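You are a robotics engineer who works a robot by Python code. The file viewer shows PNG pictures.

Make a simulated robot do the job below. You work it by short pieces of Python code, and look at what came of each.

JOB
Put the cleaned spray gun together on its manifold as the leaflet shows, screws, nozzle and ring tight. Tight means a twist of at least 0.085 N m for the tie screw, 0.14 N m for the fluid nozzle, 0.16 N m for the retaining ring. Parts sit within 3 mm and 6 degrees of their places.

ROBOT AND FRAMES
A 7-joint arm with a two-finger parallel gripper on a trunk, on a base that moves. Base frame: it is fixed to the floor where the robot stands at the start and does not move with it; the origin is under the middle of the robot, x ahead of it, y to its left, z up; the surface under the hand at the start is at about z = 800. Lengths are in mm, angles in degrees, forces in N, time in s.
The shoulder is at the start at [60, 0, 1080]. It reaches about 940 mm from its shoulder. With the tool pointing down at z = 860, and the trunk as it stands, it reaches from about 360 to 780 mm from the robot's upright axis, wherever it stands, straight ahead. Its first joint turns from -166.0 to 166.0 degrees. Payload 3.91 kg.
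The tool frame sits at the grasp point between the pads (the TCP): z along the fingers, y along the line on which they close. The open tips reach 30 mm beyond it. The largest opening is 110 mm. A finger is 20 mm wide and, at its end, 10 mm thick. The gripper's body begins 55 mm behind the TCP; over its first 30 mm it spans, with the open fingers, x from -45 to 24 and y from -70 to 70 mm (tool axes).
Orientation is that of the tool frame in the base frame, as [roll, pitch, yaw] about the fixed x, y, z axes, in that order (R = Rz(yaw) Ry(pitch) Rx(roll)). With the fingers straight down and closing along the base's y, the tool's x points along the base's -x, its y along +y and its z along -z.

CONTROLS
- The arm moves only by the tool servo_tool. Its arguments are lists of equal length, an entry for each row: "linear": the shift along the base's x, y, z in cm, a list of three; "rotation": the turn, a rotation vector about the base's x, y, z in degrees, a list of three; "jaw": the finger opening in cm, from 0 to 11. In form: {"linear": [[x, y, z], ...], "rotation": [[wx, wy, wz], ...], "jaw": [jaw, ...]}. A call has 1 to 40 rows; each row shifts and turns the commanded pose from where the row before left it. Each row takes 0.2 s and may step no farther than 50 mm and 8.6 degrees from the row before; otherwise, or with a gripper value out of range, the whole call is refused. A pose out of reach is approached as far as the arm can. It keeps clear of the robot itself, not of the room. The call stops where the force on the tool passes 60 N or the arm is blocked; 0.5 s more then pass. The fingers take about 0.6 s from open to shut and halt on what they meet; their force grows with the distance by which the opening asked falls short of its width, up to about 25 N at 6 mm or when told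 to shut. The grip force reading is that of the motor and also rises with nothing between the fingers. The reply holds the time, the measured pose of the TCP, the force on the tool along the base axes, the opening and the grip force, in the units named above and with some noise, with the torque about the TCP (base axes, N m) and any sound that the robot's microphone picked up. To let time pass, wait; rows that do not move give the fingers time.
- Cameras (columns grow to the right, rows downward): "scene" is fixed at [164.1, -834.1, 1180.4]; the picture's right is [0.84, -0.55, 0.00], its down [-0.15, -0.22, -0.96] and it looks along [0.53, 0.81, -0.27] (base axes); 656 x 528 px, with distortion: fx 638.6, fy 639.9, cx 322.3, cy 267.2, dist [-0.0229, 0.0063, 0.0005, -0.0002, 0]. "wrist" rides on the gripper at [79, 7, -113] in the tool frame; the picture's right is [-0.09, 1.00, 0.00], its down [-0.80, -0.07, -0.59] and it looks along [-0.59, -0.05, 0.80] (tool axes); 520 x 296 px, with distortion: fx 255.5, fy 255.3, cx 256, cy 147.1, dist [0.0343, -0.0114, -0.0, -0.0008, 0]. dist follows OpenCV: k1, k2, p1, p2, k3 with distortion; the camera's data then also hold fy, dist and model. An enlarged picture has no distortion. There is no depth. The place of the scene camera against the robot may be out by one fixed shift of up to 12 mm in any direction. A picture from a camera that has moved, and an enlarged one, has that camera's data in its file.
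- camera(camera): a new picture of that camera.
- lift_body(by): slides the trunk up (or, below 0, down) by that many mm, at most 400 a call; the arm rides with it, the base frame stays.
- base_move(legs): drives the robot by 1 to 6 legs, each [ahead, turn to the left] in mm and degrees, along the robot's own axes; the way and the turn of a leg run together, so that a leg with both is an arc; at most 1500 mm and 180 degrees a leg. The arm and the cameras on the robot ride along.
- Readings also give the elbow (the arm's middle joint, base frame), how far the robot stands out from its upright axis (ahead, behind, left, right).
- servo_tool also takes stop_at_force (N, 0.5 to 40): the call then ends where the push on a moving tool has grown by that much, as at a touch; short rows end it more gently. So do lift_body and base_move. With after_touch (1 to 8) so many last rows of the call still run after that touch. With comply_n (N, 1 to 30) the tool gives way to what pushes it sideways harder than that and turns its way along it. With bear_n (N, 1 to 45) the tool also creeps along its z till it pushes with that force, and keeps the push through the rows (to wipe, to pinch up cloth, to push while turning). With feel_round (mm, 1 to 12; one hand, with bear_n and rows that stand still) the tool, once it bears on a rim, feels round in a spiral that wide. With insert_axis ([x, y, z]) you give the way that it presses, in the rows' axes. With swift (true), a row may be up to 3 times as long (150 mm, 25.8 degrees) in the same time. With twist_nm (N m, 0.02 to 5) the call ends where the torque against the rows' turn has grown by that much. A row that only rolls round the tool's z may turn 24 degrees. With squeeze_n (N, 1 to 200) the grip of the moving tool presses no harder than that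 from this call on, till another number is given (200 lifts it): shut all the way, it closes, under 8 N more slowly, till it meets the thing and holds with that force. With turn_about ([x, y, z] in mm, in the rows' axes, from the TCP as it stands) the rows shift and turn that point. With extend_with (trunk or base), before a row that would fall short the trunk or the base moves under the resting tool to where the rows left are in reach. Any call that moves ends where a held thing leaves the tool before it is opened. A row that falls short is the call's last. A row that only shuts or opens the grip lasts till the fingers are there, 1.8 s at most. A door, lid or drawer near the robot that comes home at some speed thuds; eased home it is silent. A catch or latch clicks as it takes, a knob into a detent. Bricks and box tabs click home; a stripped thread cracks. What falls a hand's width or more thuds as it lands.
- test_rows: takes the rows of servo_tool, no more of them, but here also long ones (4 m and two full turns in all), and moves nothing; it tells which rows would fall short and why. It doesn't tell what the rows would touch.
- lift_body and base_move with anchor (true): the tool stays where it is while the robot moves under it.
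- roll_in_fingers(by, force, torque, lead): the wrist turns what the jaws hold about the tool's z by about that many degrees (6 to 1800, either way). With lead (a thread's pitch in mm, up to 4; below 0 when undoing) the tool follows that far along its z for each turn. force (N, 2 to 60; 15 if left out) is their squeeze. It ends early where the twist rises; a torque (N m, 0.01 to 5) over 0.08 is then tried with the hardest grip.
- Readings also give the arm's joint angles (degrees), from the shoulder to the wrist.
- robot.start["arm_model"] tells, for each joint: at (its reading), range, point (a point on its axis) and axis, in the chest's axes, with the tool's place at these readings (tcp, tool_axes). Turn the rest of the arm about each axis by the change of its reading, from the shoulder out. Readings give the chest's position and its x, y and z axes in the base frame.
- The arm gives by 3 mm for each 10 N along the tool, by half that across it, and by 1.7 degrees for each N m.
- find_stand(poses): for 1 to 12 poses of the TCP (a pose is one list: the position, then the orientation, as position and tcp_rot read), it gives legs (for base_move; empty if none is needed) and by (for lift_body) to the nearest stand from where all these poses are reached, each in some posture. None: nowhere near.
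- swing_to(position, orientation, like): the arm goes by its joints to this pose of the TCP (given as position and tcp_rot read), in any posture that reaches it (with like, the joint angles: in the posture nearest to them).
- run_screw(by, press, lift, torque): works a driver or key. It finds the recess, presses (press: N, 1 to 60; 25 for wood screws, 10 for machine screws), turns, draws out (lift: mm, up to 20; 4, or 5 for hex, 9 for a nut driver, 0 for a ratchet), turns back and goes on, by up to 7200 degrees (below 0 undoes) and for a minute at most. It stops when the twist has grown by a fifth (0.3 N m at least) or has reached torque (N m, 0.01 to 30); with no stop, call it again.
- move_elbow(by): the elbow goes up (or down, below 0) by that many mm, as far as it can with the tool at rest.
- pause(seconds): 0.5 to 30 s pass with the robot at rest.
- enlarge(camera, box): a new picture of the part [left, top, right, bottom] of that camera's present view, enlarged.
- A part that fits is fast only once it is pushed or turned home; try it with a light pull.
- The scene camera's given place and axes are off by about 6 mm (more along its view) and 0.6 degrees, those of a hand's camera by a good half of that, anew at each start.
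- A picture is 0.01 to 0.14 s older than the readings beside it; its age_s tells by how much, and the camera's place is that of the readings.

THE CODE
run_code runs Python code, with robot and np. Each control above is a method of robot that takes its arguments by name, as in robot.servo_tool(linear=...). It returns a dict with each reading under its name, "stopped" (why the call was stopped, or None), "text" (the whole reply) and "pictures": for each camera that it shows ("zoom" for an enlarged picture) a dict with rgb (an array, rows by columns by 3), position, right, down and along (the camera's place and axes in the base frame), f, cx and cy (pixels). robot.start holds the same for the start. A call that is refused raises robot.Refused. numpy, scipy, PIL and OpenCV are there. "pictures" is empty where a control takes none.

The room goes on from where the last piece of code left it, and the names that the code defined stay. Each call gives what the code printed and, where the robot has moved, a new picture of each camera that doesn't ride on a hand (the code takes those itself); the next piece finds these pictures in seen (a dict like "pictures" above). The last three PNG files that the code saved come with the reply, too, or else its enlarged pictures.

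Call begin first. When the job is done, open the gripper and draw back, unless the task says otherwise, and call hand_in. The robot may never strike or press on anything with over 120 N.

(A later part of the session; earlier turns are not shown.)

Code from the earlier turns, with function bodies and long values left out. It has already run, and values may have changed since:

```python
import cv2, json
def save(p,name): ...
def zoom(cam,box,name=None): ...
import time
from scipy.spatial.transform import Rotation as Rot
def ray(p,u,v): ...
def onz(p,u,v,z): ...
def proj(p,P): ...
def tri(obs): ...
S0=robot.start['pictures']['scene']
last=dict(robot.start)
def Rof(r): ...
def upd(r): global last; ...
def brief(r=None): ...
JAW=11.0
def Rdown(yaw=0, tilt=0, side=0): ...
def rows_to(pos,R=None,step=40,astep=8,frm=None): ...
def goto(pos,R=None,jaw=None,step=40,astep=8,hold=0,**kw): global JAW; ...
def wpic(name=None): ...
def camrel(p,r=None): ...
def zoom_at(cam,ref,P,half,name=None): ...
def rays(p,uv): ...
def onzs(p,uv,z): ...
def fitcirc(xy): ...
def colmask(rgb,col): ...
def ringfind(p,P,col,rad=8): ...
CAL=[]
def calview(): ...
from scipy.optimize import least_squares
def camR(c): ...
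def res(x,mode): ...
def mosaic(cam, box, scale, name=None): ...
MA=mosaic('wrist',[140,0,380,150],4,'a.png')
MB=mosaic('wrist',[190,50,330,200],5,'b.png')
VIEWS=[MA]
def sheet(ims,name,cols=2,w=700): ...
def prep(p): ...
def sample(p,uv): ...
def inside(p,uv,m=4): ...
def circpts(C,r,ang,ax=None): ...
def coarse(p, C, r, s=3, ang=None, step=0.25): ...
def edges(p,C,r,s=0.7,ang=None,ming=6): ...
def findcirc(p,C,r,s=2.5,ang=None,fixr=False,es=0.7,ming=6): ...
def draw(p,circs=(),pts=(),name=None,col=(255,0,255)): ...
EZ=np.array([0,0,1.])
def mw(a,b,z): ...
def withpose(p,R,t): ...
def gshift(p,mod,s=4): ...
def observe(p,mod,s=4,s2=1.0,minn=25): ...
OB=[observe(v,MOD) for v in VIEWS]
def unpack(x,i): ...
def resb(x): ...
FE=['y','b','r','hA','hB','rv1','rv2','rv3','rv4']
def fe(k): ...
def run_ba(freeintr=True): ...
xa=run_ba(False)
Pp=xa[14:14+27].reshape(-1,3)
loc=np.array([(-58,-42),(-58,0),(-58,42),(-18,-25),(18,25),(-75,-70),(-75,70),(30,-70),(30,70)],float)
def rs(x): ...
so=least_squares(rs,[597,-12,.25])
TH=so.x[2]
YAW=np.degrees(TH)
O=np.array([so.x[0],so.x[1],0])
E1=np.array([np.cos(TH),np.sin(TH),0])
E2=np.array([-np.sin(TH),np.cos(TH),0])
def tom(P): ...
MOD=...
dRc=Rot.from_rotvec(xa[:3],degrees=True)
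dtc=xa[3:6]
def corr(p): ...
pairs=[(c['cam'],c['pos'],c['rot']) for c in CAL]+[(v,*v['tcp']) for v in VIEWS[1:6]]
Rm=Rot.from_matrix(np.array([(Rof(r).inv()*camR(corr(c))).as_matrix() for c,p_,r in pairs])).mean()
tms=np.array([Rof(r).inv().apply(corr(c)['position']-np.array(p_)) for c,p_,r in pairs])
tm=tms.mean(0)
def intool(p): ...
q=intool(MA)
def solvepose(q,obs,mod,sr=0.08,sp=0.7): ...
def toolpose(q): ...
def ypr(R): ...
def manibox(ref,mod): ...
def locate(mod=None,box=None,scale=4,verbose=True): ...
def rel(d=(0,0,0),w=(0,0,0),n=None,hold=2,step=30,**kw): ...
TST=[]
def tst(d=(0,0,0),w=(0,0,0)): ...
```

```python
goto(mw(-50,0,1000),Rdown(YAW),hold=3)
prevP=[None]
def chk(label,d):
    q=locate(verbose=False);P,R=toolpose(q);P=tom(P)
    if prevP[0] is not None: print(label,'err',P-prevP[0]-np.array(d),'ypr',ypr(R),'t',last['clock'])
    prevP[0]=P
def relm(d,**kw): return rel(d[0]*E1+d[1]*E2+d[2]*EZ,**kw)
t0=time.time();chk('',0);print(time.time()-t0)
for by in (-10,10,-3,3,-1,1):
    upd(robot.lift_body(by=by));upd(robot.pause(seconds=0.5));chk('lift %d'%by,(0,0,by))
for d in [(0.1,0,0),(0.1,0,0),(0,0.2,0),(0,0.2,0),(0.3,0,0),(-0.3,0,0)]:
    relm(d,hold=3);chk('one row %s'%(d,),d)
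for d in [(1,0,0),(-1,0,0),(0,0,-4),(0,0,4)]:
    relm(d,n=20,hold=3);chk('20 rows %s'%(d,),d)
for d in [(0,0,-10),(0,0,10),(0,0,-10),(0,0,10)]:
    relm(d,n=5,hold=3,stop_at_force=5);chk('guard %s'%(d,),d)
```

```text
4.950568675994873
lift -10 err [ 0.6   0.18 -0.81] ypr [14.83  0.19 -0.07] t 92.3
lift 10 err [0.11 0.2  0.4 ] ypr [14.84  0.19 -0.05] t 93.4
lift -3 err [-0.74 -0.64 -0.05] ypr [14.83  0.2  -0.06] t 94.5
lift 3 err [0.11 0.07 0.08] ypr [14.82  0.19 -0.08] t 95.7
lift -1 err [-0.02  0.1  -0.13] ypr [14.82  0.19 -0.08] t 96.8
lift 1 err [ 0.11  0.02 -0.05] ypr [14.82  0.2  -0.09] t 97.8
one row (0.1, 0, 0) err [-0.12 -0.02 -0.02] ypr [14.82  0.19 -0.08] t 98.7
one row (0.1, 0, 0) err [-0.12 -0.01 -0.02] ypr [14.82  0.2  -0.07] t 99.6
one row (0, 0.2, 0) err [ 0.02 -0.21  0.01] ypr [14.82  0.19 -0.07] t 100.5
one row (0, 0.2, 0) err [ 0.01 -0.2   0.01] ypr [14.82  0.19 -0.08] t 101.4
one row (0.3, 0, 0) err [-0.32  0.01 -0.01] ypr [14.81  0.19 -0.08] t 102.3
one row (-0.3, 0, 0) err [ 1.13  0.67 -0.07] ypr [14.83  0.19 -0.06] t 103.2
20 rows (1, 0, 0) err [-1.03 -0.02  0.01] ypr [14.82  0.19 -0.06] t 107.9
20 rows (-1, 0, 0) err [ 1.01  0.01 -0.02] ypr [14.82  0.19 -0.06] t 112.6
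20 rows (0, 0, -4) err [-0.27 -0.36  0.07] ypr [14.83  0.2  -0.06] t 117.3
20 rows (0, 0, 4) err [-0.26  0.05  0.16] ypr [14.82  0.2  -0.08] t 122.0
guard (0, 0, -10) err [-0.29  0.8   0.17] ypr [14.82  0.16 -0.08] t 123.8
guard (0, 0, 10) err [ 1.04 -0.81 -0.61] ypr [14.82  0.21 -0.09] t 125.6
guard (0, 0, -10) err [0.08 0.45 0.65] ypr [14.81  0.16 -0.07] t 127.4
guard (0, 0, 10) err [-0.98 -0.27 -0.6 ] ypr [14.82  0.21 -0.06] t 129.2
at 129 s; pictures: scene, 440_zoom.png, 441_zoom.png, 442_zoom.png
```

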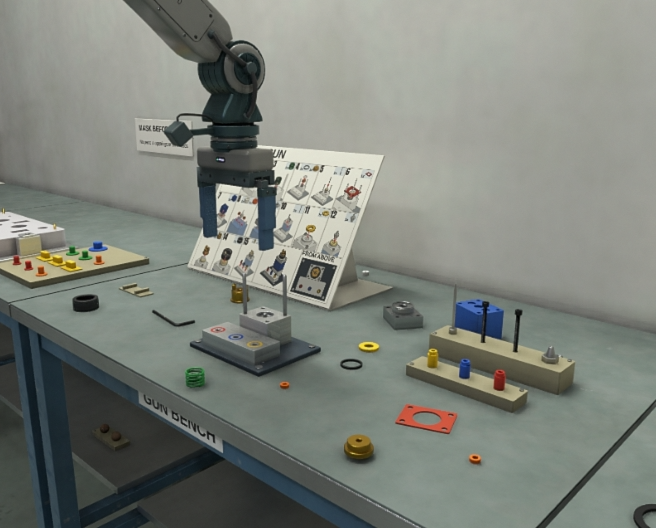

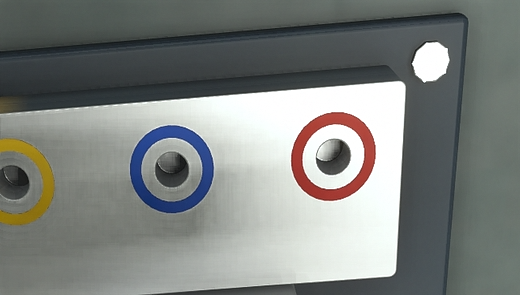

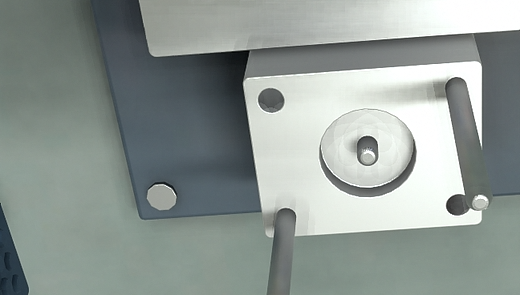

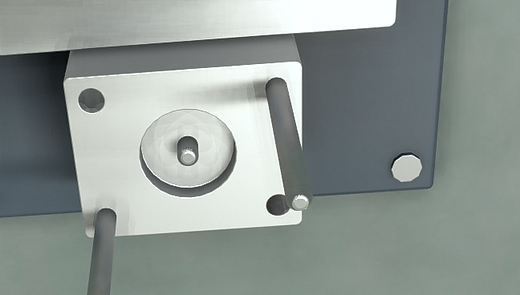

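```python
goto(mw(-45,0,1040),Rdown(YAW),hold=3);prevP[0]=None;chk('',0)
for d in [(0.3,0,0),(0.3,0,0),(0,0.5,0),(0,-0.5,0),(0,0,-5),(0,0,5)]:
    relm(d,hold=3,comply_n=30);chk('comply %s'%(d,),d)
for i in range(3):
    r=upd(robot.servo_tool(linear=[[0,0,0]],rotation=[[0,0,0]],jaw=[JAW],bear_n=1));print(r['text'] if i==0 else r['position']);upd(robot.pause(seconds=0.5));chk('bear',0)
    if last['position'][2]<1035: goto(mw(-45,0,1040),Rdown(YAW),hold=3);prevP[0]=None;chk('',0)
```

```text
comply (0.3, 0, 0) err [-0.2   0.08 -0.03] ypr [14.33 -0.18  0.31] t 131.3
comply (0.3, 0, 0) err [-0.35 -0.04 -0.01] ypr [14.33 -0.17  0.31] t 132.3
comply (0, 0.5, 0) err [ 0.89  0.18 -0.06] ypr [14.33 -0.18  0.33] t 133.3
comply (0, -0.5, 0) err [-0.63 -0.13 -0.08] ypr [14.32 -0.2   0.32] t 134.3
comply (0, 0, -5) err [0.14 0.09 0.03] ypr [14.33 -0.19  0.33] t 135.3
comply (0, 0, 5) err [-0.    0.18  0.29] ypr [14.33 -0.15  0.32] t 136.3
clock: 136.7
position: [556.5, -22.1, 1041.1]
tcp_rot: [179.7, -0.3, -165.7]
force: [-0.7, 0.3, 0.2]
ft_torque: [0.0, -0.05, -0.05]
width: 109.6
gripper_force: 0.0
joint angles: [19.4, 25.3, 21.5, 101.1, -10.5, 56.0, -8.1]
elbow: [249.6, -51.5, 1411.0]
joints allow a turn about the tool's z of: [240.0, -210.0]
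trunk travel left (down, up): [-529.0, 81.0]
robot x, y, heading: [-3.3, 2.1, -0.1]
stands out: [605.0, 250.0, 258.0, 258.0]
chest position: [-0.8, -0.0, 1084.0]
chest axes: [[1.0, 0.0, -0.0001], [0.0, 1.0, 0.0], [0.0001, 0.0, 1.0]]
bear err [ 0.03 -0.02 -0.05] ypr [14.32 -0.16  0.32] t 137.2
[555.5, -22.2, 1038.6]
bear err [ 0.12 -0.   -1.11] ypr [14.34 -0.18  0.33] t 138.2
[555.5, -22.2, 1038.6]
bear err [-0.03 -0.01  0.01] ypr [14.34 -0.17  0.33] t 139.1
at 139 s; pictures: scene, 504_zoom.png, 505_zoom.png, 506_zoom.png
```

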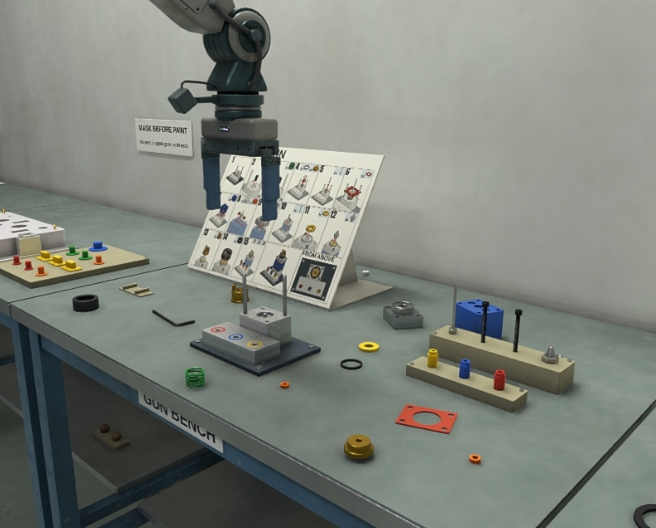

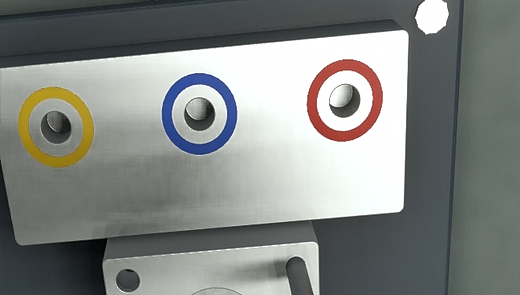

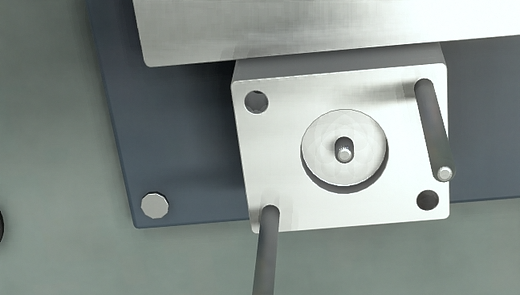

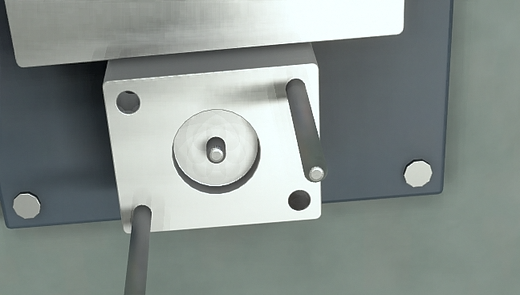

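```python
goto(mw(-45,0,1000),Rdown(YAW),hold=3)
def where():
    q=locate(verbose=False,scale=3);return tom(toolpose(q)[0])
modes={'plain0':lambda d:(relm(d,hold=0),upd(robot.pause(seconds=0.5))),
 'comply':lambda d:relm(d,hold=3,comply_n=30),
 'slow':lambda d:relm(d,n=20,hold=3),
 'lift':lambda d:(upd(robot.lift_body(by=d[2])),upd(robot.pause(seconds=0.5)))}
t0=time.time()
for k,fn in modes.items():
    P0=where();E=[];off=np.zeros(3)
    for i in range(8):
        d=np.array([0,0,-4. if i%2==0 else 4.]);fn(d);off+=d;E.append(where()-P0-off)
    E=np.array(E);print(k,'step sd',np.diff(np.r_[[np.zeros(3)],E],axis=0).std(0),time.time()-t0);print(E.T)
```

```text
plain0 step sd [0.42 0.5  0.55] 23.26200842857361
[[-0.13 -0.09 -0.75 -0.64 -1.33 -0.63 -0.5  -0.51]
 [ 0.19  0.2  -0.41 -0.48  0.34 -0.63 -0.61 -0.58]
 [ 0.27 -0.79  0.09 -0.03 -0.15  0.56  0.71  0.69]]
comply step sd [0.21 0.23 0.36] 43.76182532310486
[[ 0.07  0.27  0.4   0.38 -0.14 -0.13  0.02  0.06]
 [-0.01  0.13  0.19  0.11 -0.53 -0.47 -0.38 -0.46]
 [ 0.1  -0.13  0.35 -0.   -0.05  0.26 -0.35  0.01]]
slow step sd [0.67 0.78 0.68] 72.60643887519836
[[-0.01 -0.74  0.31  1.    0.44  0.92 -0.   -0.24]
 [ 0.75 -0.44  0.47  0.79  0.47 -0.79 -0.36 -0.01]
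 [-0.63  0.08 -0.62  0.15 -0.14  0.48 -0.66 -0.66]]
lift step sd [0.21 0.21 0.41] 93.41687321662903
[[ 0.09 -0.02  0.19  0.3   0.16 -0.34 -0.22 -0.14]
 [ 0.19  0.19  0.24  0.23  0.27 -0.3  -0.26 -0.32]
 [ 0.17  0.34 -0.12 -0.17  0.76  0.37  0.19  0.14]]
at 203 s; pictures: scene, 734_zoom.png, 735_zoom.png, 736_zoom.png
```

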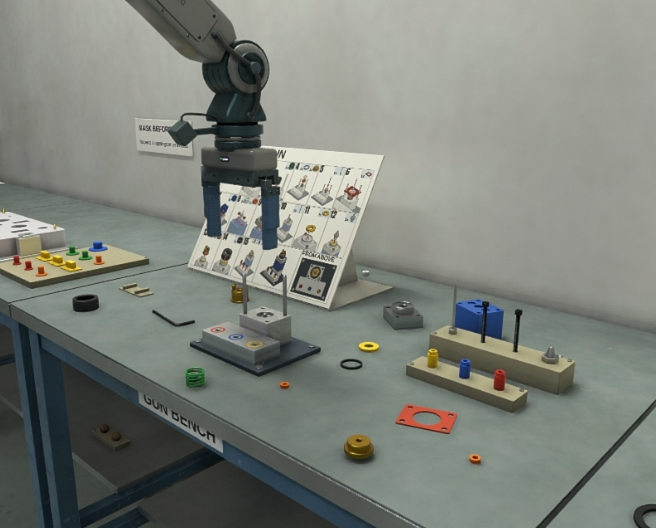

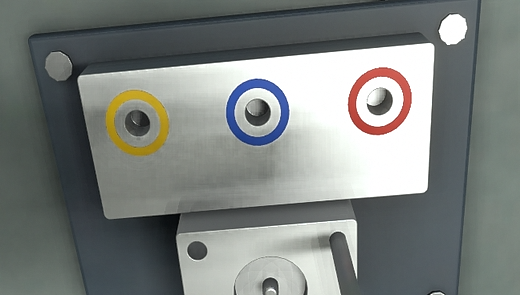

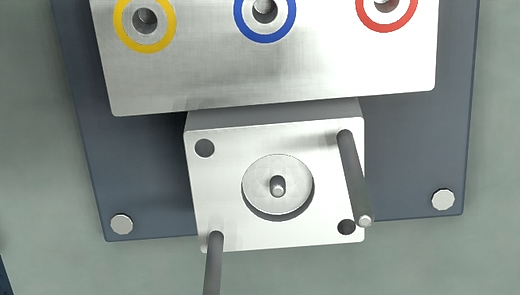

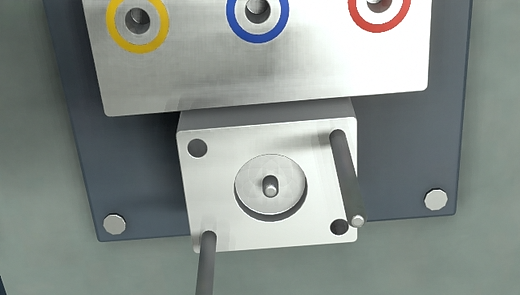

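```python
goto(mw(-45,0,975),Rdown(YAW),jaw=3.0,hold=5);brief()
F30=mosaic('wrist',[200,80,320,150],6)
save(cv2.resize(F30['rgb'],None,fx=1.5,fy=1.5,interpolation=cv2.INTER_CUBIC),'a.png')
goto(mw(-45,0,975),Rdown(61),jaw=3.0,hold=3)
q=locate();P,R=toolpose(q)
SF1=zoom_at('scene',S0,P-[0,0,15],55,'b.png');SF1['tool']=(P,R)
goto(mw(-45,0,975),Rdown(-29),jaw=3.0,hold=3)
q=locate();P,R=toolpose(q)
SF2=zoom_at('scene',S0,P-[0,0,15],55,'c.png');SF2['tool']=(P,R)
```

```text
t 204.5 pos [551.5, -22.5, 976.9] rot [-180.0, 0.0, -165.6] F [0.9, 1.1, -0.6] T [0.02, 0.0, -0.02] w 30.6 g 0.1 stop: None
loc [-43.6   -2.61 973.98] [61.22  0.03 -0.02] e [-0.05 -0.05  0.    0.66  0.42 -1.34] rms 0.05 ['yo', 'bo', 'ro', 'yi', 'bi', 'ri', 'hA', 'hB', 'rv2', 'rv3']
loc [-44.82  -0.81 976.04] [-29.     0.08   0.04] e [ 0.06  0.03  0.01  0.03 -0.09 -0.84] rms 0.05 ['yo', 'bo', 'ro', 'yi', 'bi', 'ri', 'hA', 'hB', 'rv1', 'rv3', 'rv4']
at 210 s; pictures: scene, a.png, b.png, c.png
```

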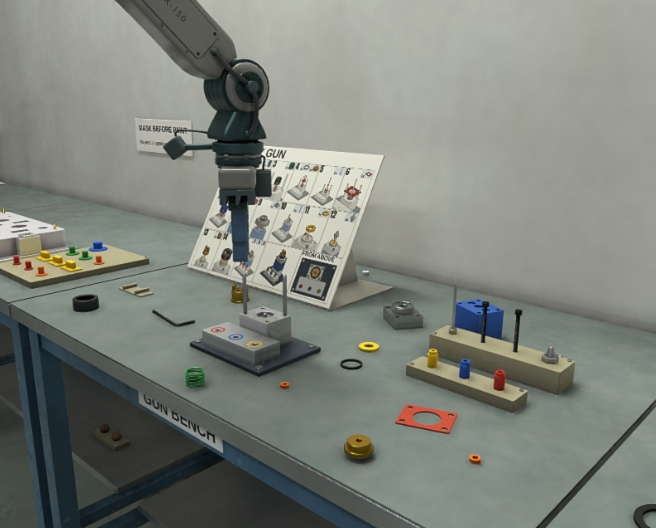

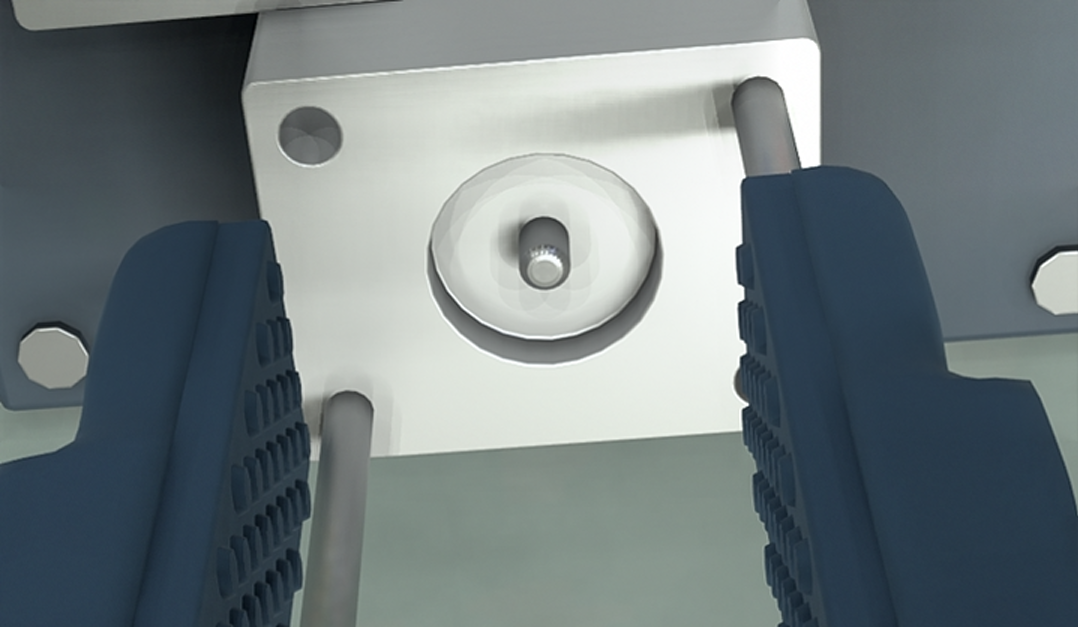

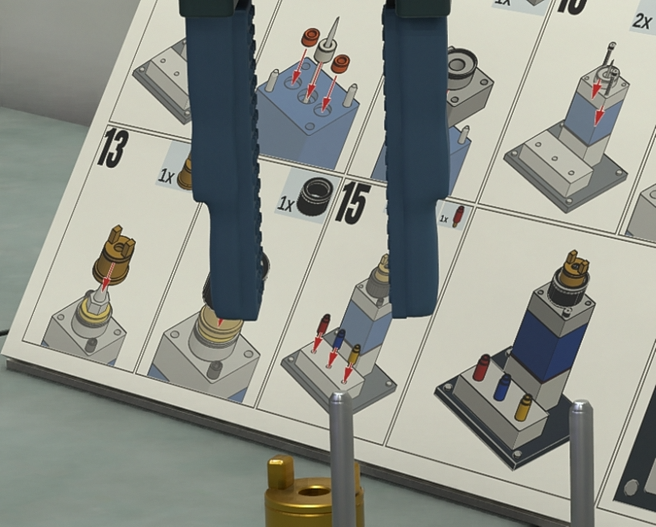

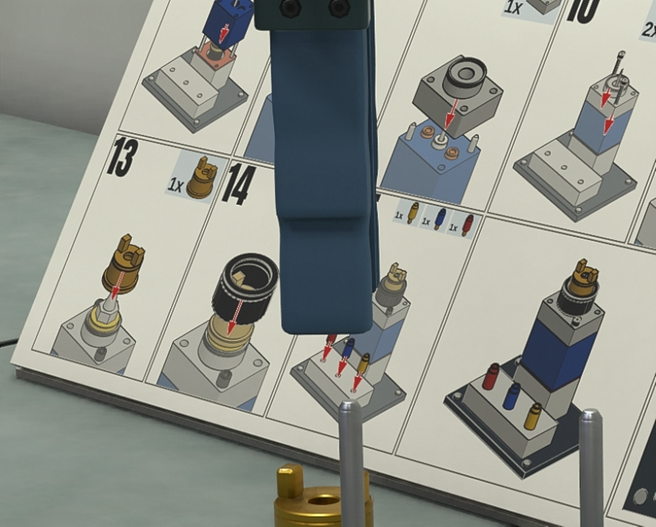

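```python
# refine the tool frame from the fingers
dz=Rot.from_euler('z',0.68,degrees=True);Rm=dz*Rm;tm=np.array([78.6,6.25,-114.07])
q=intool(F30);print([onz(q,u/1.5,v/1.5,27) for u,v in [(266,221),(744,178)]])
SM=mosaic('scene',[180,265,335,385],6)
g=dict(SM);best=None
obs=observe(SM,MOD,s=9,s2=2.0,minn=20);print(list(obs))
w,e,rms=solvepose(SM,obs,MOD,sr=0.6,sp=6);obs=observe(w,MOD,s=0,s2=1,minn=20);w,e,rms=solvepose(SM,obs,MOD,sr=0.6,sp=6);print(e,rms,list(obs))
SCp={k:w[k] for k in('position','right','down','along')}
def sc(p): q=dict(p);q.update(SCp);return q
S0c=sc(S0)
draw(w,[(mw(*m[:3]),m[3]) for m in MOD.values()],name='a.png')
for F,pts in ((SF1,[(236,320),(412,317)]),(SF2,[(327,333)])):
    P,R=F['tool'];q=sc(F);print([proj(q,P+R.apply([x,y,30])) for x,y in ([(10,20),(10,-20),(-10,20),(-10,-20)] if F is SF1 else [(10,-25),(-10,-25)])],pts)
goto([480,0,1100],Rdown(YAW,-45),jaw=11,hold=2);brief();wpic('b.png');
```

```text
[array([  9.59, -15.99,  27.  ]), array([ 9.69, 16.34, 27.  ])]
['yo', 'bo', 'ro', 'yi', 'bi', 'ri', 'hA', 'hB', 'rv1', 'rv2', 'rv3']
[ 0.27 -0.31  0.87 15.3   1.13 -9.35] 0.18359522325514396 ['yo', 'bo', 'ro', 'yi', 'bi', 'ri', 'hA', 'hB', 'rv1', 'rv2', 'rv3']
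[array([241.13, 330.88]), array([410.59, 328.51]), array([247.83, 310.09]), array([413.74, 307.82])] [(236, 320), (412, 317)]
[array([278.83, 346.44]), array([364.95, 345.23])] [(327, 333)]
t 211.7 pos [479.6, 4.1, 1096.9] rot [-179.8, -45.0, -165.5] F [0.3, -0.1, -0.3] T [-0.01, 0.01, -0.01] w 109.6 g 0.1 stop: None
at 212 s; pictures: scene, a.png, b.png
```

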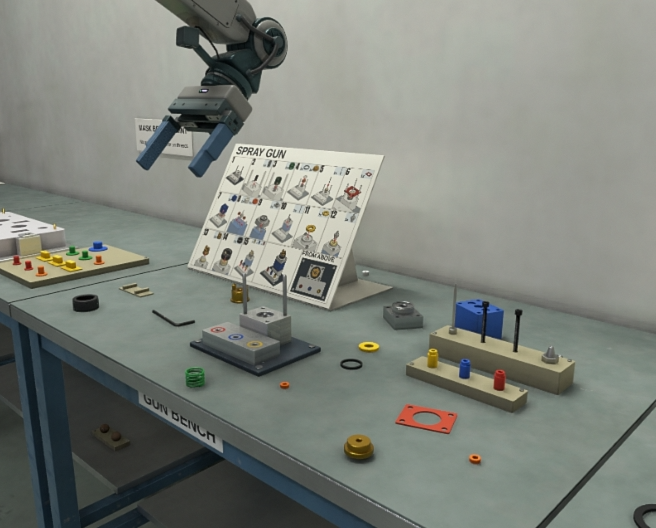

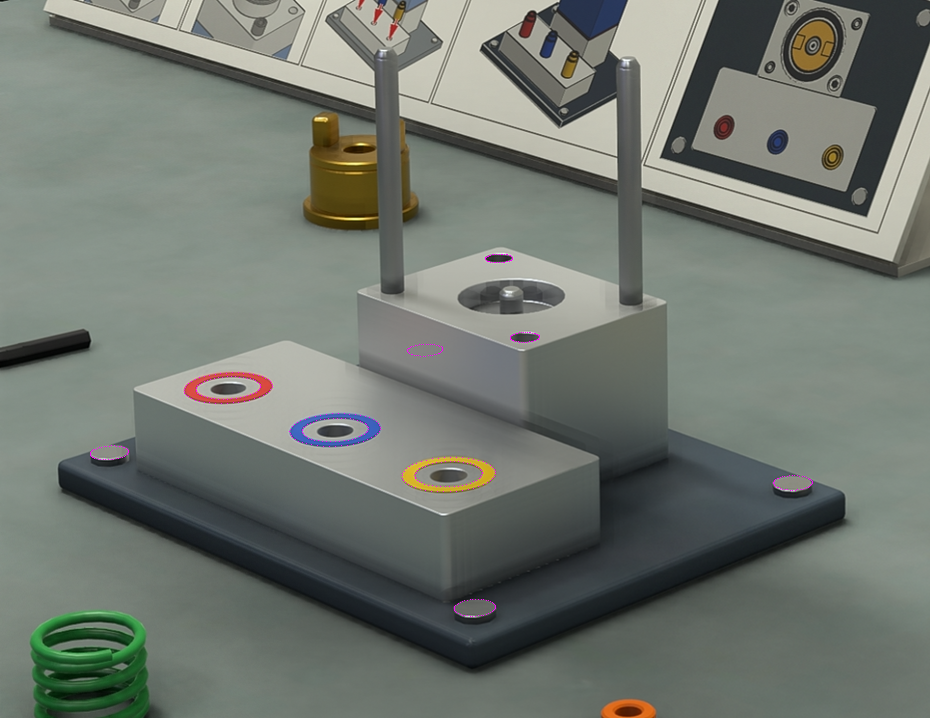

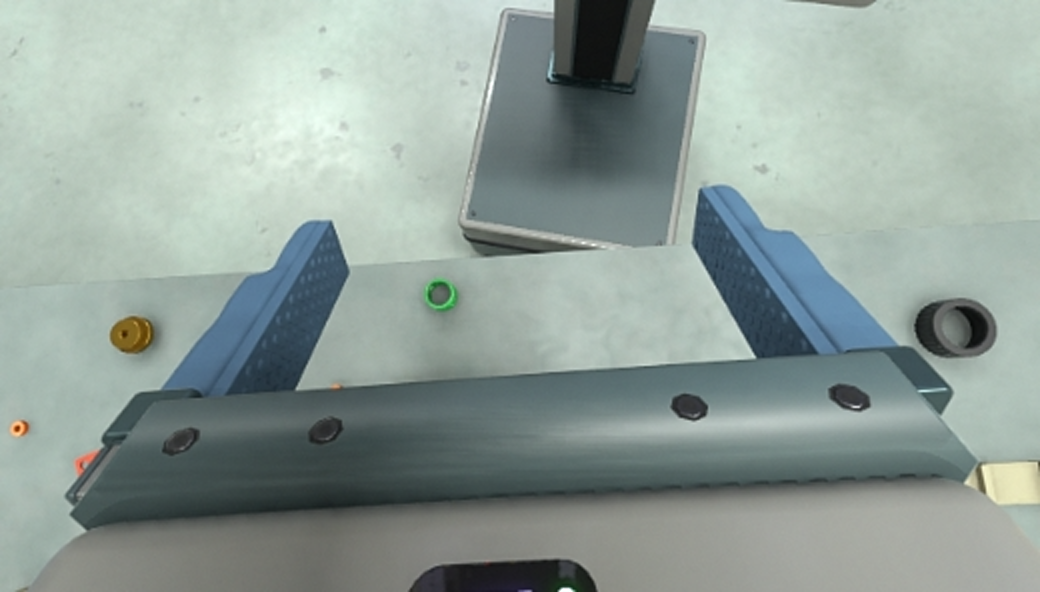

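```python
goto([420,-60,1180],Rdown(-30,0),hold=1)
goto([250,-330,1180],Rdown(-90,10),hold=2);brief();print(last['joint angles']);wpic('a.png')
goto([200,-330,1000],Rdown(0,25),hold=2);brief();print(last['joint angles']);wpic('b.png');
```

```text
t 216.1 pos [247.8, -329.1, 1178.6] rot [179.8, 10.2, 90.0] F [-0.7, 0.2, 0.3] T [-0.02, -0.02, 0.01] w 109.6 g 0.0 stop: None
[40.4, -5.0, -16.0, 115.0, -7.8, 61.4, 36.8]
t 219.3 pos [204.2, -330.4, 999.2] rot [179.9, 24.8, 180.0] F [1.2, -0.9, 0.3] T [-0.01, 0.0, 0.02] w 109.6 g 0.1 stop: None
[52.2, 11.5, -30.2, 135.0, 48.5, 42.4, -120.5]
at 219 s; pictures: scene, a.png, b.png
```

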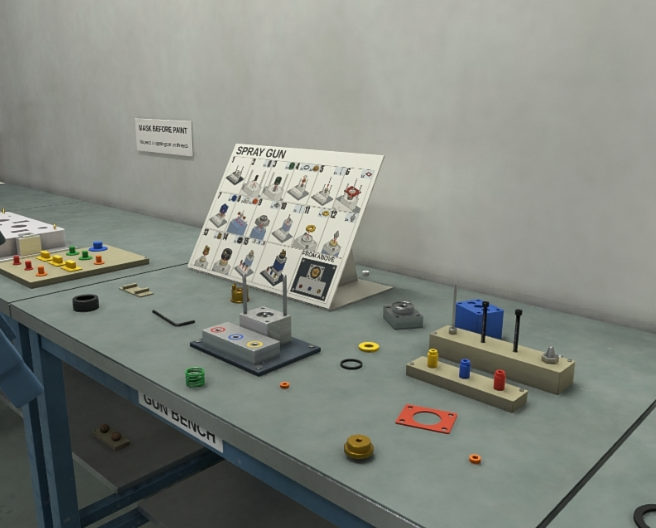

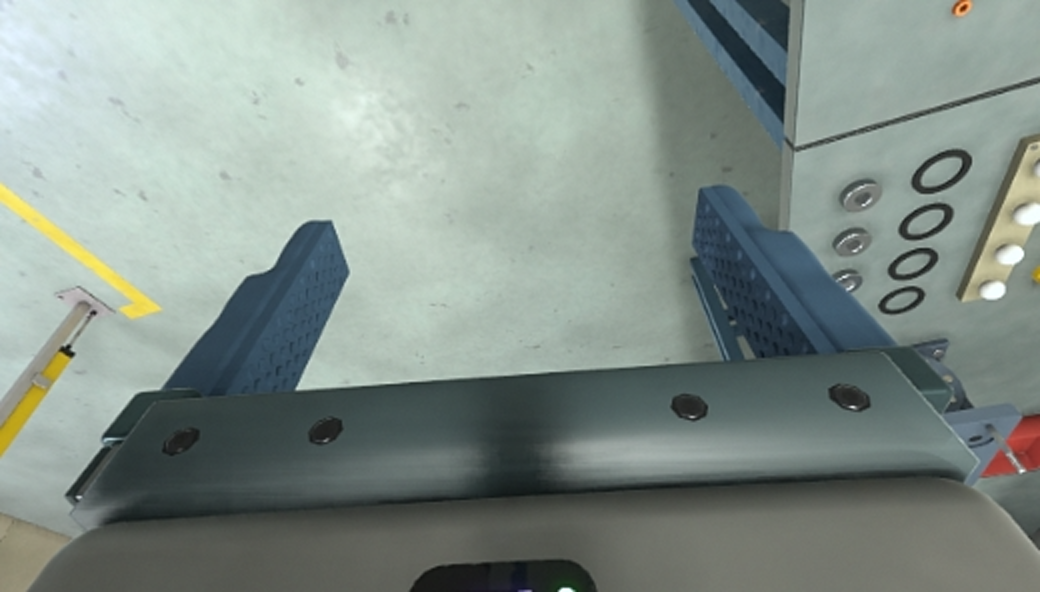

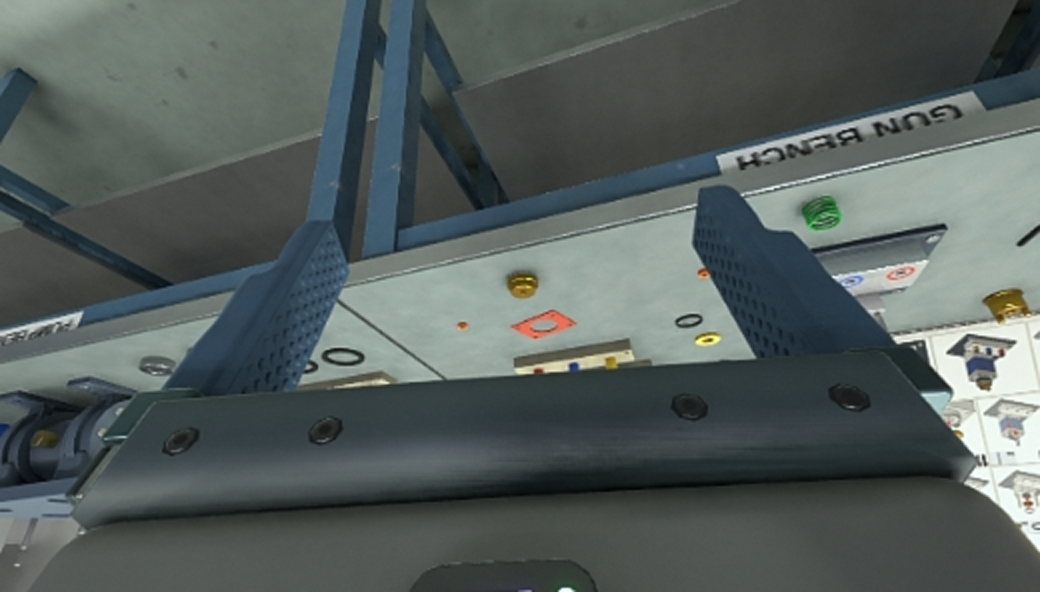

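```python
goto([300,-260,1180],Rdown(-20,0));goto([420,0,1180],Rdown(0,0),hold=1);print(last['joint angles'])
def stand():
    x,y,h=last['robot x, y, heading'];m=tom([x,y,0]);return m[0],m[1],h-YAW
print(stand())
r=upd(robot.base_move(legs=[[0,YAW-90+0.1],[330,0],[0,90]]));print(r['stopped'],stand())
a,b,h=stand()
r=upd(robot.base_move(legs=[[-480-a,-h]]));print(r['text'],stand())
```

```text
[9.9, -3.6, 9.5, 113.5, 0.7, 69.8, -0.5]
(np.float64(-578.1027269539524), np.float64(163.24944774113678), np.float64(-14.539817699435426))
None (np.float64(-578.0798446109502), np.float64(-167.50475023131278), np.float64(0.5601823005645734))
clock: 233.8
position: [576.7, -187.4, 1175.4]
tcp_rot: [179.9, 0.1, -165.7]
force: [-0.4, 0.1, -0.2]
ft_torque: [0.0, 0.04, -0.03]
width: 109.6
gripper_force: 0.2
joint angles: [10.0, -3.5, 9.5, 113.6, 0.7, 69.7, -0.6]
elbow: [243.4, -270.4, 1466.3]
trunk travel left (down, up): [-528.0, 82.0]
robot x, y, heading: [173.6, -293.2, 14.6]
stands out: [463.0, 250.0, 258.0, 258.0]
chest position: [173.0, -292.5, 1082.8]
chest axes: [[0.9682, 0.2503, -0.0006], [-0.2503, 0.9682, -0.0001], [0.0006, 0.0002, 1.0]] (np.float64(-480.4278575526253), np.float64(-166.83435962819433), np.float64(0.16018230056457305))
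at 234 s; pictures: scene
```

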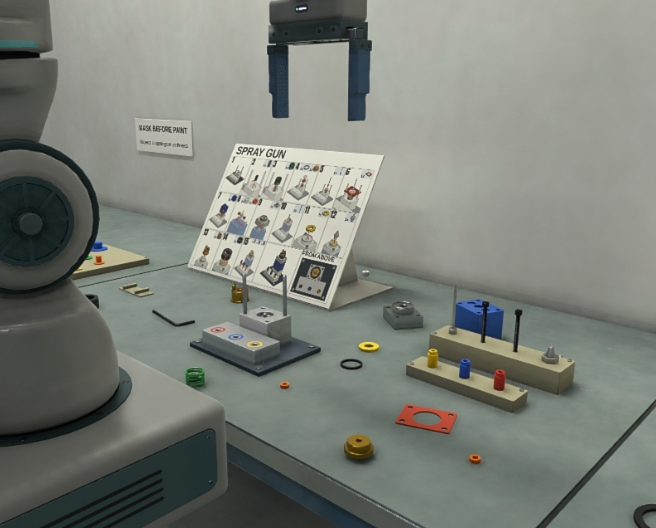

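```python
def gom(a,b,z,yaw=0,tilt=0,jaw=None,hold=2,**kw):
    # manifold frame; yaw counted from the manifold's own heading; never turns the long way round
    cur=ypr(Rof(last['tcp_rot']))[0]-YAW;cur=(cur+180)%360-180
    if abs(yaw-cur)>170:
        goto(last['position'],Rdown(YAW+(yaw+cur)/2,ypr(Rof(last['tcp_rot']))[1]),jaw=jaw)
    r=goto(mw(a,b,z),Rdown(YAW+yaw,tilt),jaw=jaw,hold=hold,**kw)
    if 'out of reach' in r['text']: print('OUT OF REACH',tom(last['position']))
    return r
def st():
    print('t',last['clock'],'m',tom(last['position']),'ypr',ypr(Rof(last['tcp_rot']))-[YAW,0,0],'F',last['force'],last.get('mean force',''),'T',last['ft_torque'],'w',last['width'],'g',last['gripper_force'],last['stopped'] or '')
gom(-45,0,1000,jaw=3);st();q=locate()
gom(-45,0,880);st();q=locate({k:MOD[k] for k in('yo','bo','ro','yi','bi','ri','rv1','rv2')})
P,R=toolpose(q)
```

```text
t 235.7 m [-47.23   0.43 996.8 ] ypr [-0.24 -0.   -0.1 ] F [0.5, 0.7, -0.1] [0.36, 0.87, -0.78] T [0.0, 0.02, -0.03] w 29.6 g 0.0 
loc [-46.28   0.44 996.46] [14.96  0.06 -0.09] e [ 0.01  0.02 -0.03 -0.88  0.15 -0.12] rms 0.05 ['yo', 'bo', 'ro', 'yi', 'bi', 'ri', 'hA', 'rv1', 'rv2', 'rv3', 'rv4']
t 236.8 m [-42.59  -1.18 881.1 ] ypr [0.36 0.2  0.1 ] F [0.6, -0.5, -0.6] [0.19, 0.51, -0.31] T [0.04, 0.02, 0.06] w 29.6 g 0.0 
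loc [-43.11  -1.92 881.02] [15.48  0.13 -0.05] e [-0.01  0.04 -0.04  0.89 -0.37 -0.74] rms 0.05 ['yo', 'bo', 'ro', 'yi', 'bi', 'ri', 'rv1', 'rv2']
at 237 s; pictures: scene, 791_zoom.png, 792_zoom.png, 793_zoom.png
```

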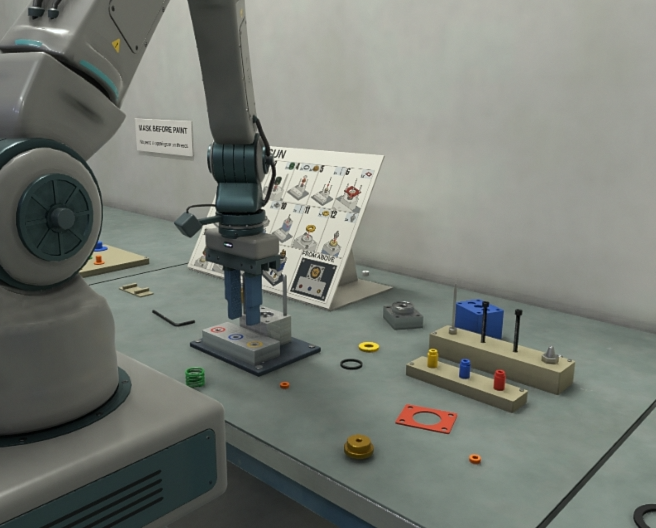

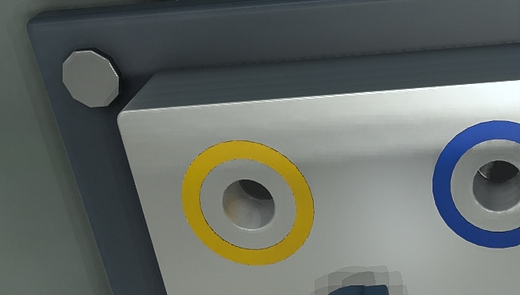

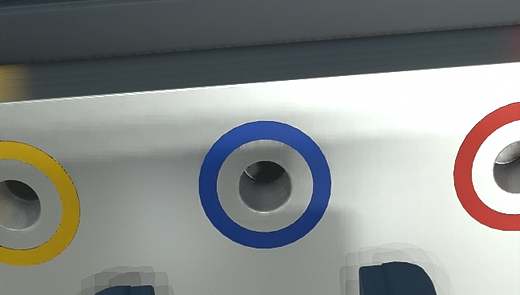

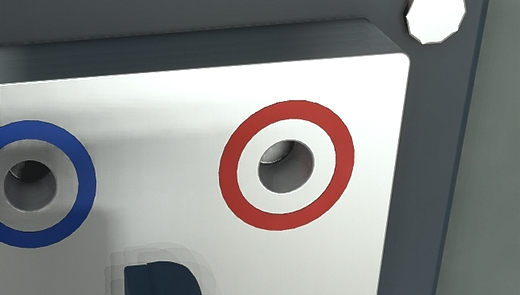

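```python
YOFF=-0.7
def gom(a,b,z,yaw=0,tilt=0,jaw=None,hold=2,**kw):
    c=ypr(Rof(last['tcp_rot']));cur=(c[0]-YAW+180)%360-180
    if abs(yaw-cur)>170:
        goto(last['position'],Rdown(YAW+(yaw+cur)/2,c[1]),jaw=jaw)
    r=goto(mw(a,b,z),Rdown(YAW+YOFF+yaw,tilt),jaw=jaw,hold=hold,**kw)
    if 'out of reach' in r['text']: print('OUT OF REACH',tom(last['position']))
    return r
RM={k:MOD[k] for k in('yo','bo','ro','yi','bi','ri','rv1','rv2')}
gom(-75,0,882);gom(-75,0,866);q=locate(RM)
r=relm((0,0,-10),n=20,hold=0,stop_at_force=3);st()
upd(robot.pause(seconds=1));st();q=locate(RM)
zoom_at('scene',S0c,mw(-70,0,840),50,'a.png')
relm((0,0,30));
```

```text
loc [-75.97   0.57 864.95] [14.53  0.17 -0.11] e [-0.03  0.15  0.04  0.32 -0.36 -0.88] rms 0.06 ['yo', 'bo', 'ro', 'yi', 'bi', 'ri', 'rv1', 'rv2']
STOPPED stopped in row 13: the force on the tool changed by as much as was asked; the commanded pose now lies on the row's line, as far along as the tool got
t 241.5 m [-76.59   2.31 860.2 ] ypr [-0.64  0.2   0.1 ] F [-0.7, 0.2, -0.1]  T [0.0, -0.02, -0.01] w 29.6 g 0.1 stopped in row 13: the force on the tool changed by as much as was asked; the commanded pose now lies on the row's line, as far along as the tool got
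t 242.5 m [-75.23   2.78 858.7 ] ypr [-0.64  0.2   0.1 ] F [-0.2, -0.4, 0.1] [-0.28, -0.24, 0.53] T [-0.01, 0.01, -0.04] w 29.6 g 0.2 
loc [-74.81   0.7  859.44] [14.53  0.13 -0.09] e [-0.05  0.1   0.03  0.2  -0.78 -1.54] rms 0.05 ['yo', 'bo', 'ro', 'yi', 'bi', 'ri', 'rv1', 'rv2']
at 243 s; pictures: scene, a.png
```

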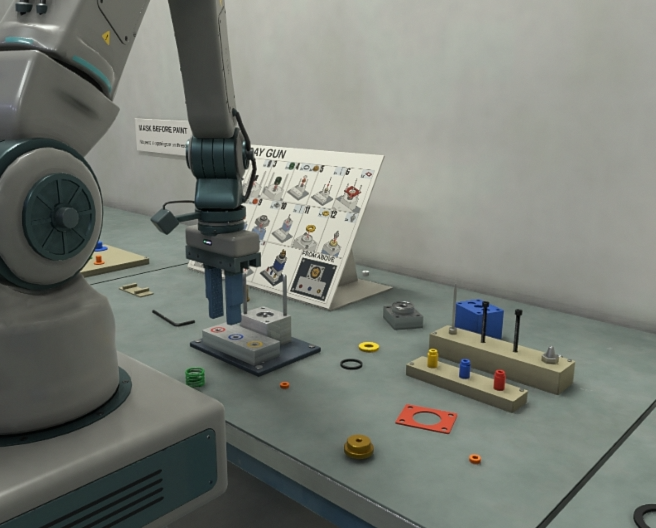

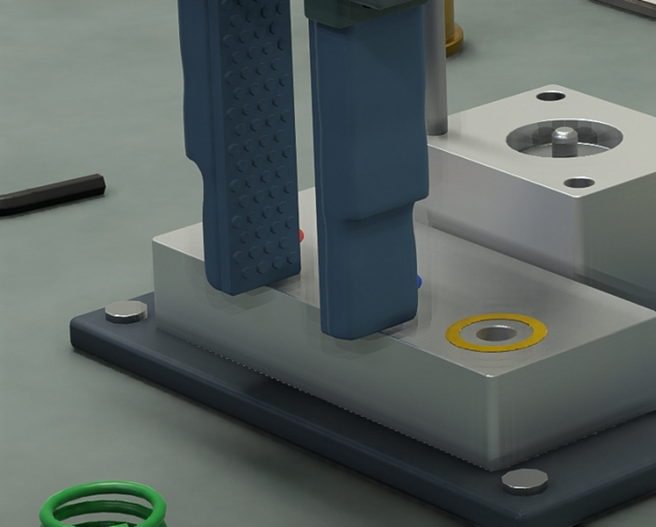

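```python
TIP=27.5;ZT=801.5
for k,(u,v) in pts.items(): print(k,tom(onz(S0c,u,v,ZT)))
SV={}
def view(name,a,b,z,yaw=0,tilt=0,box=(130,0,390,175),scale=4,file=None):
    gom(a,b,z,yaw,tilt,jaw=11,hold=3);p=corr(mosaic('wrist',box,scale));SV[name]=p
    if file: save(p,file)
    return p
gom(-50,0,1000)
view('hold1',150,-330,1000,file='a.png')
view('hold2',240,-330,1000,file='b.png');st()
view('body1',250,-170,990,file='c.png');st()
```

```text
Traceback (most recent call last):
  File "code30", line 3, in <module>
    for k,(u,v) in pts.items(): print(k,tom(onz(S0c,u,v,ZT)))
                   ^^^^^^^^^
AttributeError: 'list' object has no attribute 'items'
at 243 s; pictures: none, as the robot has not moved
```

```python
TIP=27.5;ZT=801.5
SPX={'green':(195,385),'or1':(285,386),'or2':(475,460),'piston':(359,452),'gasket':(427,419),'oring':(351,365),'yel':(369,348),'head':(403,322),'white':(366,274),'cap':(240,300),'ring':(86,307),'key':(177,324),'rest':(136,292),'blue':(480,335)}
for k,(u,v) in SPX.items(): print(k,tom(onz(S0c,u,v,ZT)))
SV={}
def view(name,a,b,z,yaw=0,tilt=0,box=(130,0,390,175),scale=4,file=None):
    gom(a,b,z,yaw,tilt,jaw=11,hold=3);p=corr(mosaic('wrist',box,scale));SV[name]=p
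    if file: save(p,file)
    return p
gom(-50,0,1000)
view('hold1',150,-330,1000,file='a.png')
view('hold2',240,-330,1000,file='b.png');st()
view('body1',250,-170,990,file='c.png');st()
```

```text
green [-158.31  -36.32  801.5 ]
or1 [ -78.1  -125.02  801.5 ]
or2 [ -63.5  -400.26  801.5 ]
piston [-135.35 -300.81  801.5 ]
gasket [ -23.94 -312.65  801.5 ]
oring [  33.77 -143.74  801.5 ]
yel [ 100.91 -122.05  801.5 ]
head [230.73 -90.58 801.5 ]
white [421.88 147.89 801.5 ]
cap [117.96 203.74 801.5 ]
ring [-101.78  374.49  801.5 ]
key [-39.2  179.07 801.5 ]
rest [ 10.22 390.34 801.5 ]
blue [ 266.31 -217.16  801.5 ]
t 248.2 m [ 241.59 -328.8  1000.7 ] ypr [-0.64 -0.3  -0.3 ] F [0.7, -0.2, -0.3] [0.33, 0.13, 0.1] T [0.03, 0.02, 0.03] w 109.6 g 0.1 
t 249.7 m [ 250.73 -170.99  989.2 ] ypr [-0.54  0.2   0.2 ] F [-0.7, 0.1, -1.0] [-0.15, 0.27, -0.07] T [-0.01, 0.0, -0.01] w 109.6 g 0.0
at 250 s; pictures: scene, a.png, b.png, c.png
```

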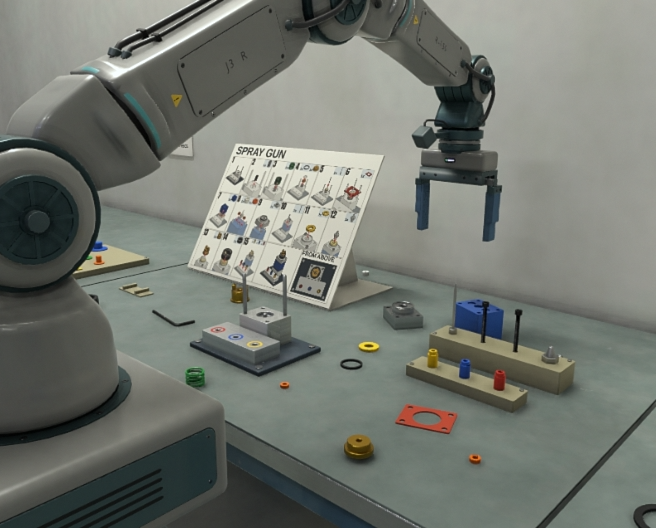

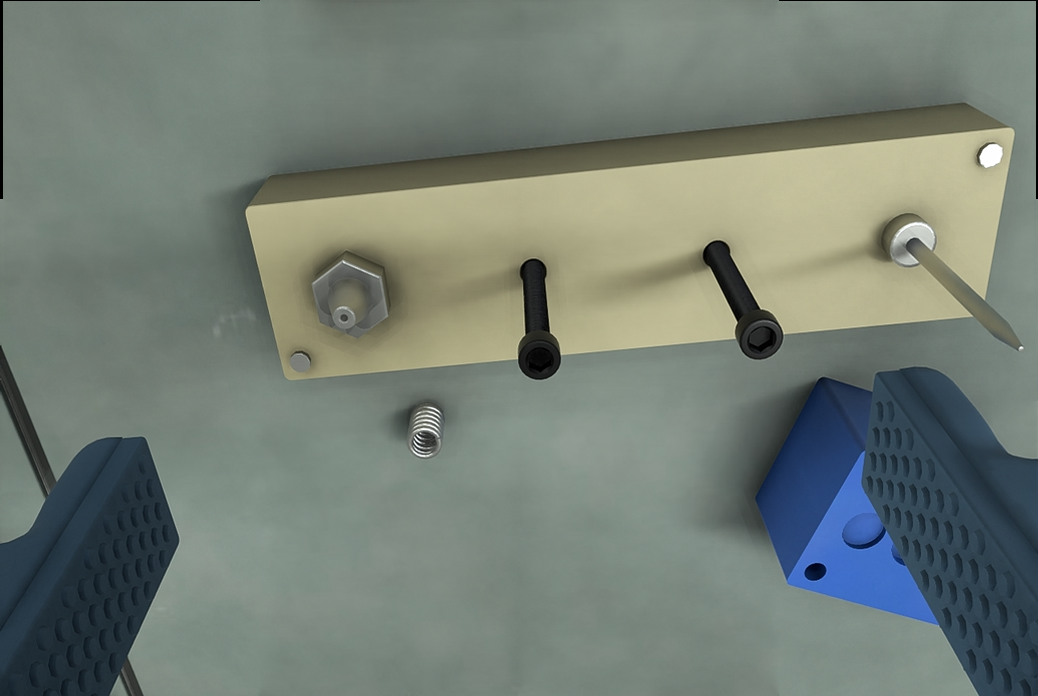

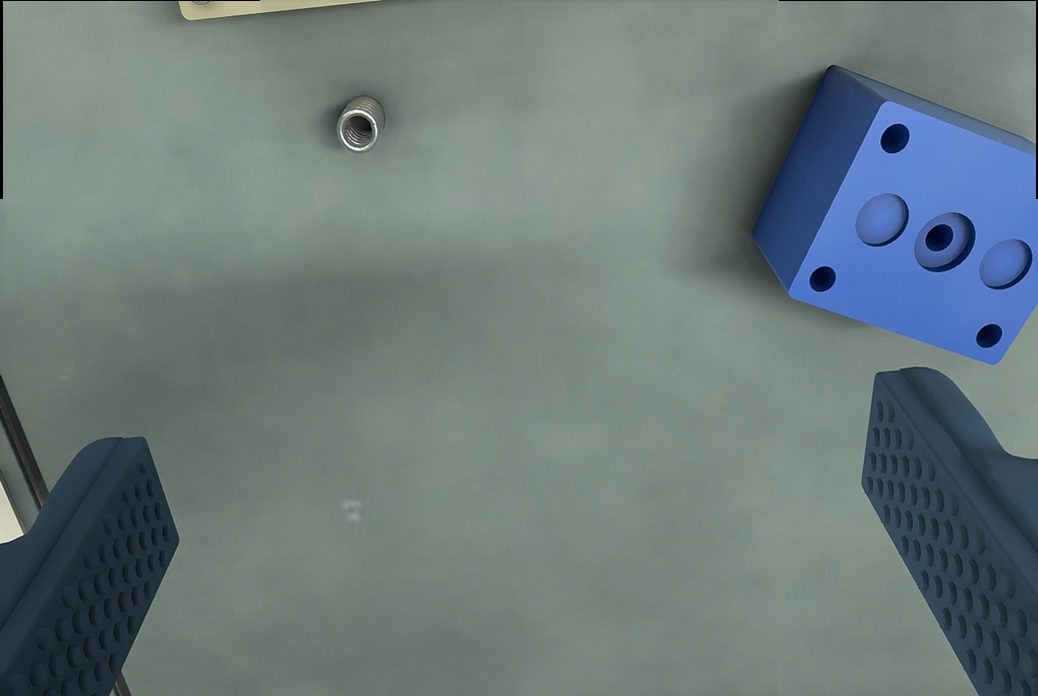

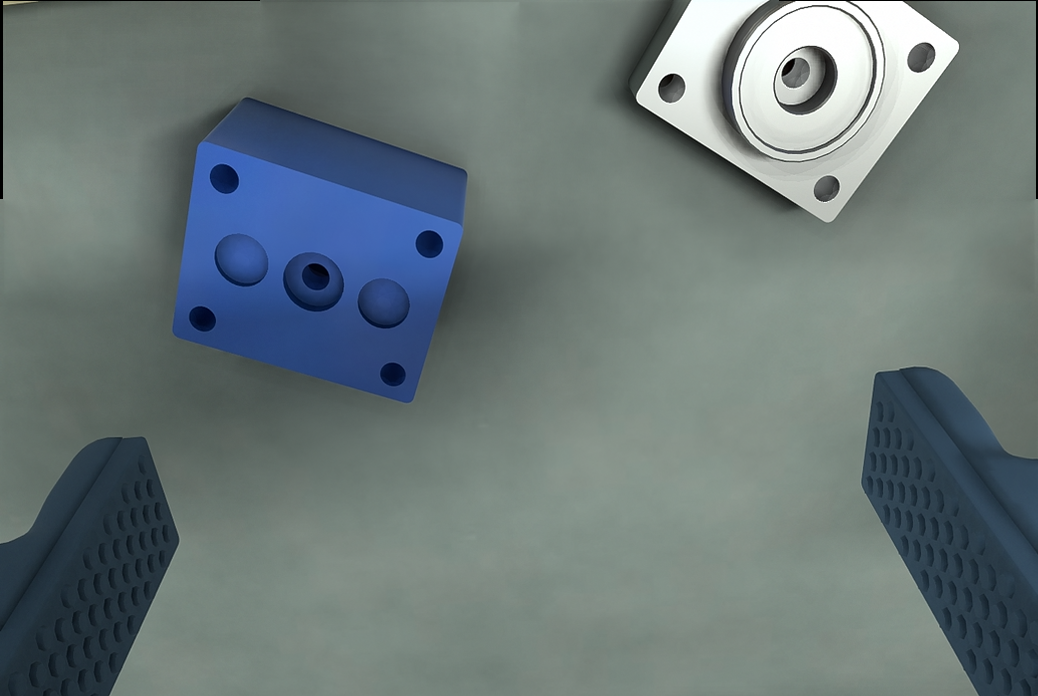

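```python
view('head1',215,-90,990,box=(170,0,370,150),file='a.png')
view('fit1',60,-310,990,file='b.png')
view('gask1',-75,-330,960,file='c.png');st()
```

```text
t 254.8 m [ -70.79 -331.28  962.  ] ypr [-0.74 -0.1  -0.  ] F [-0.4, 0.6, 0.0] [-0.47, -0.1, -0.22] T [0.01, -0.01, 0.0] w 109.6 g 0.0
at 255 s; pictures: scene, a.png, b.png, c.png
```

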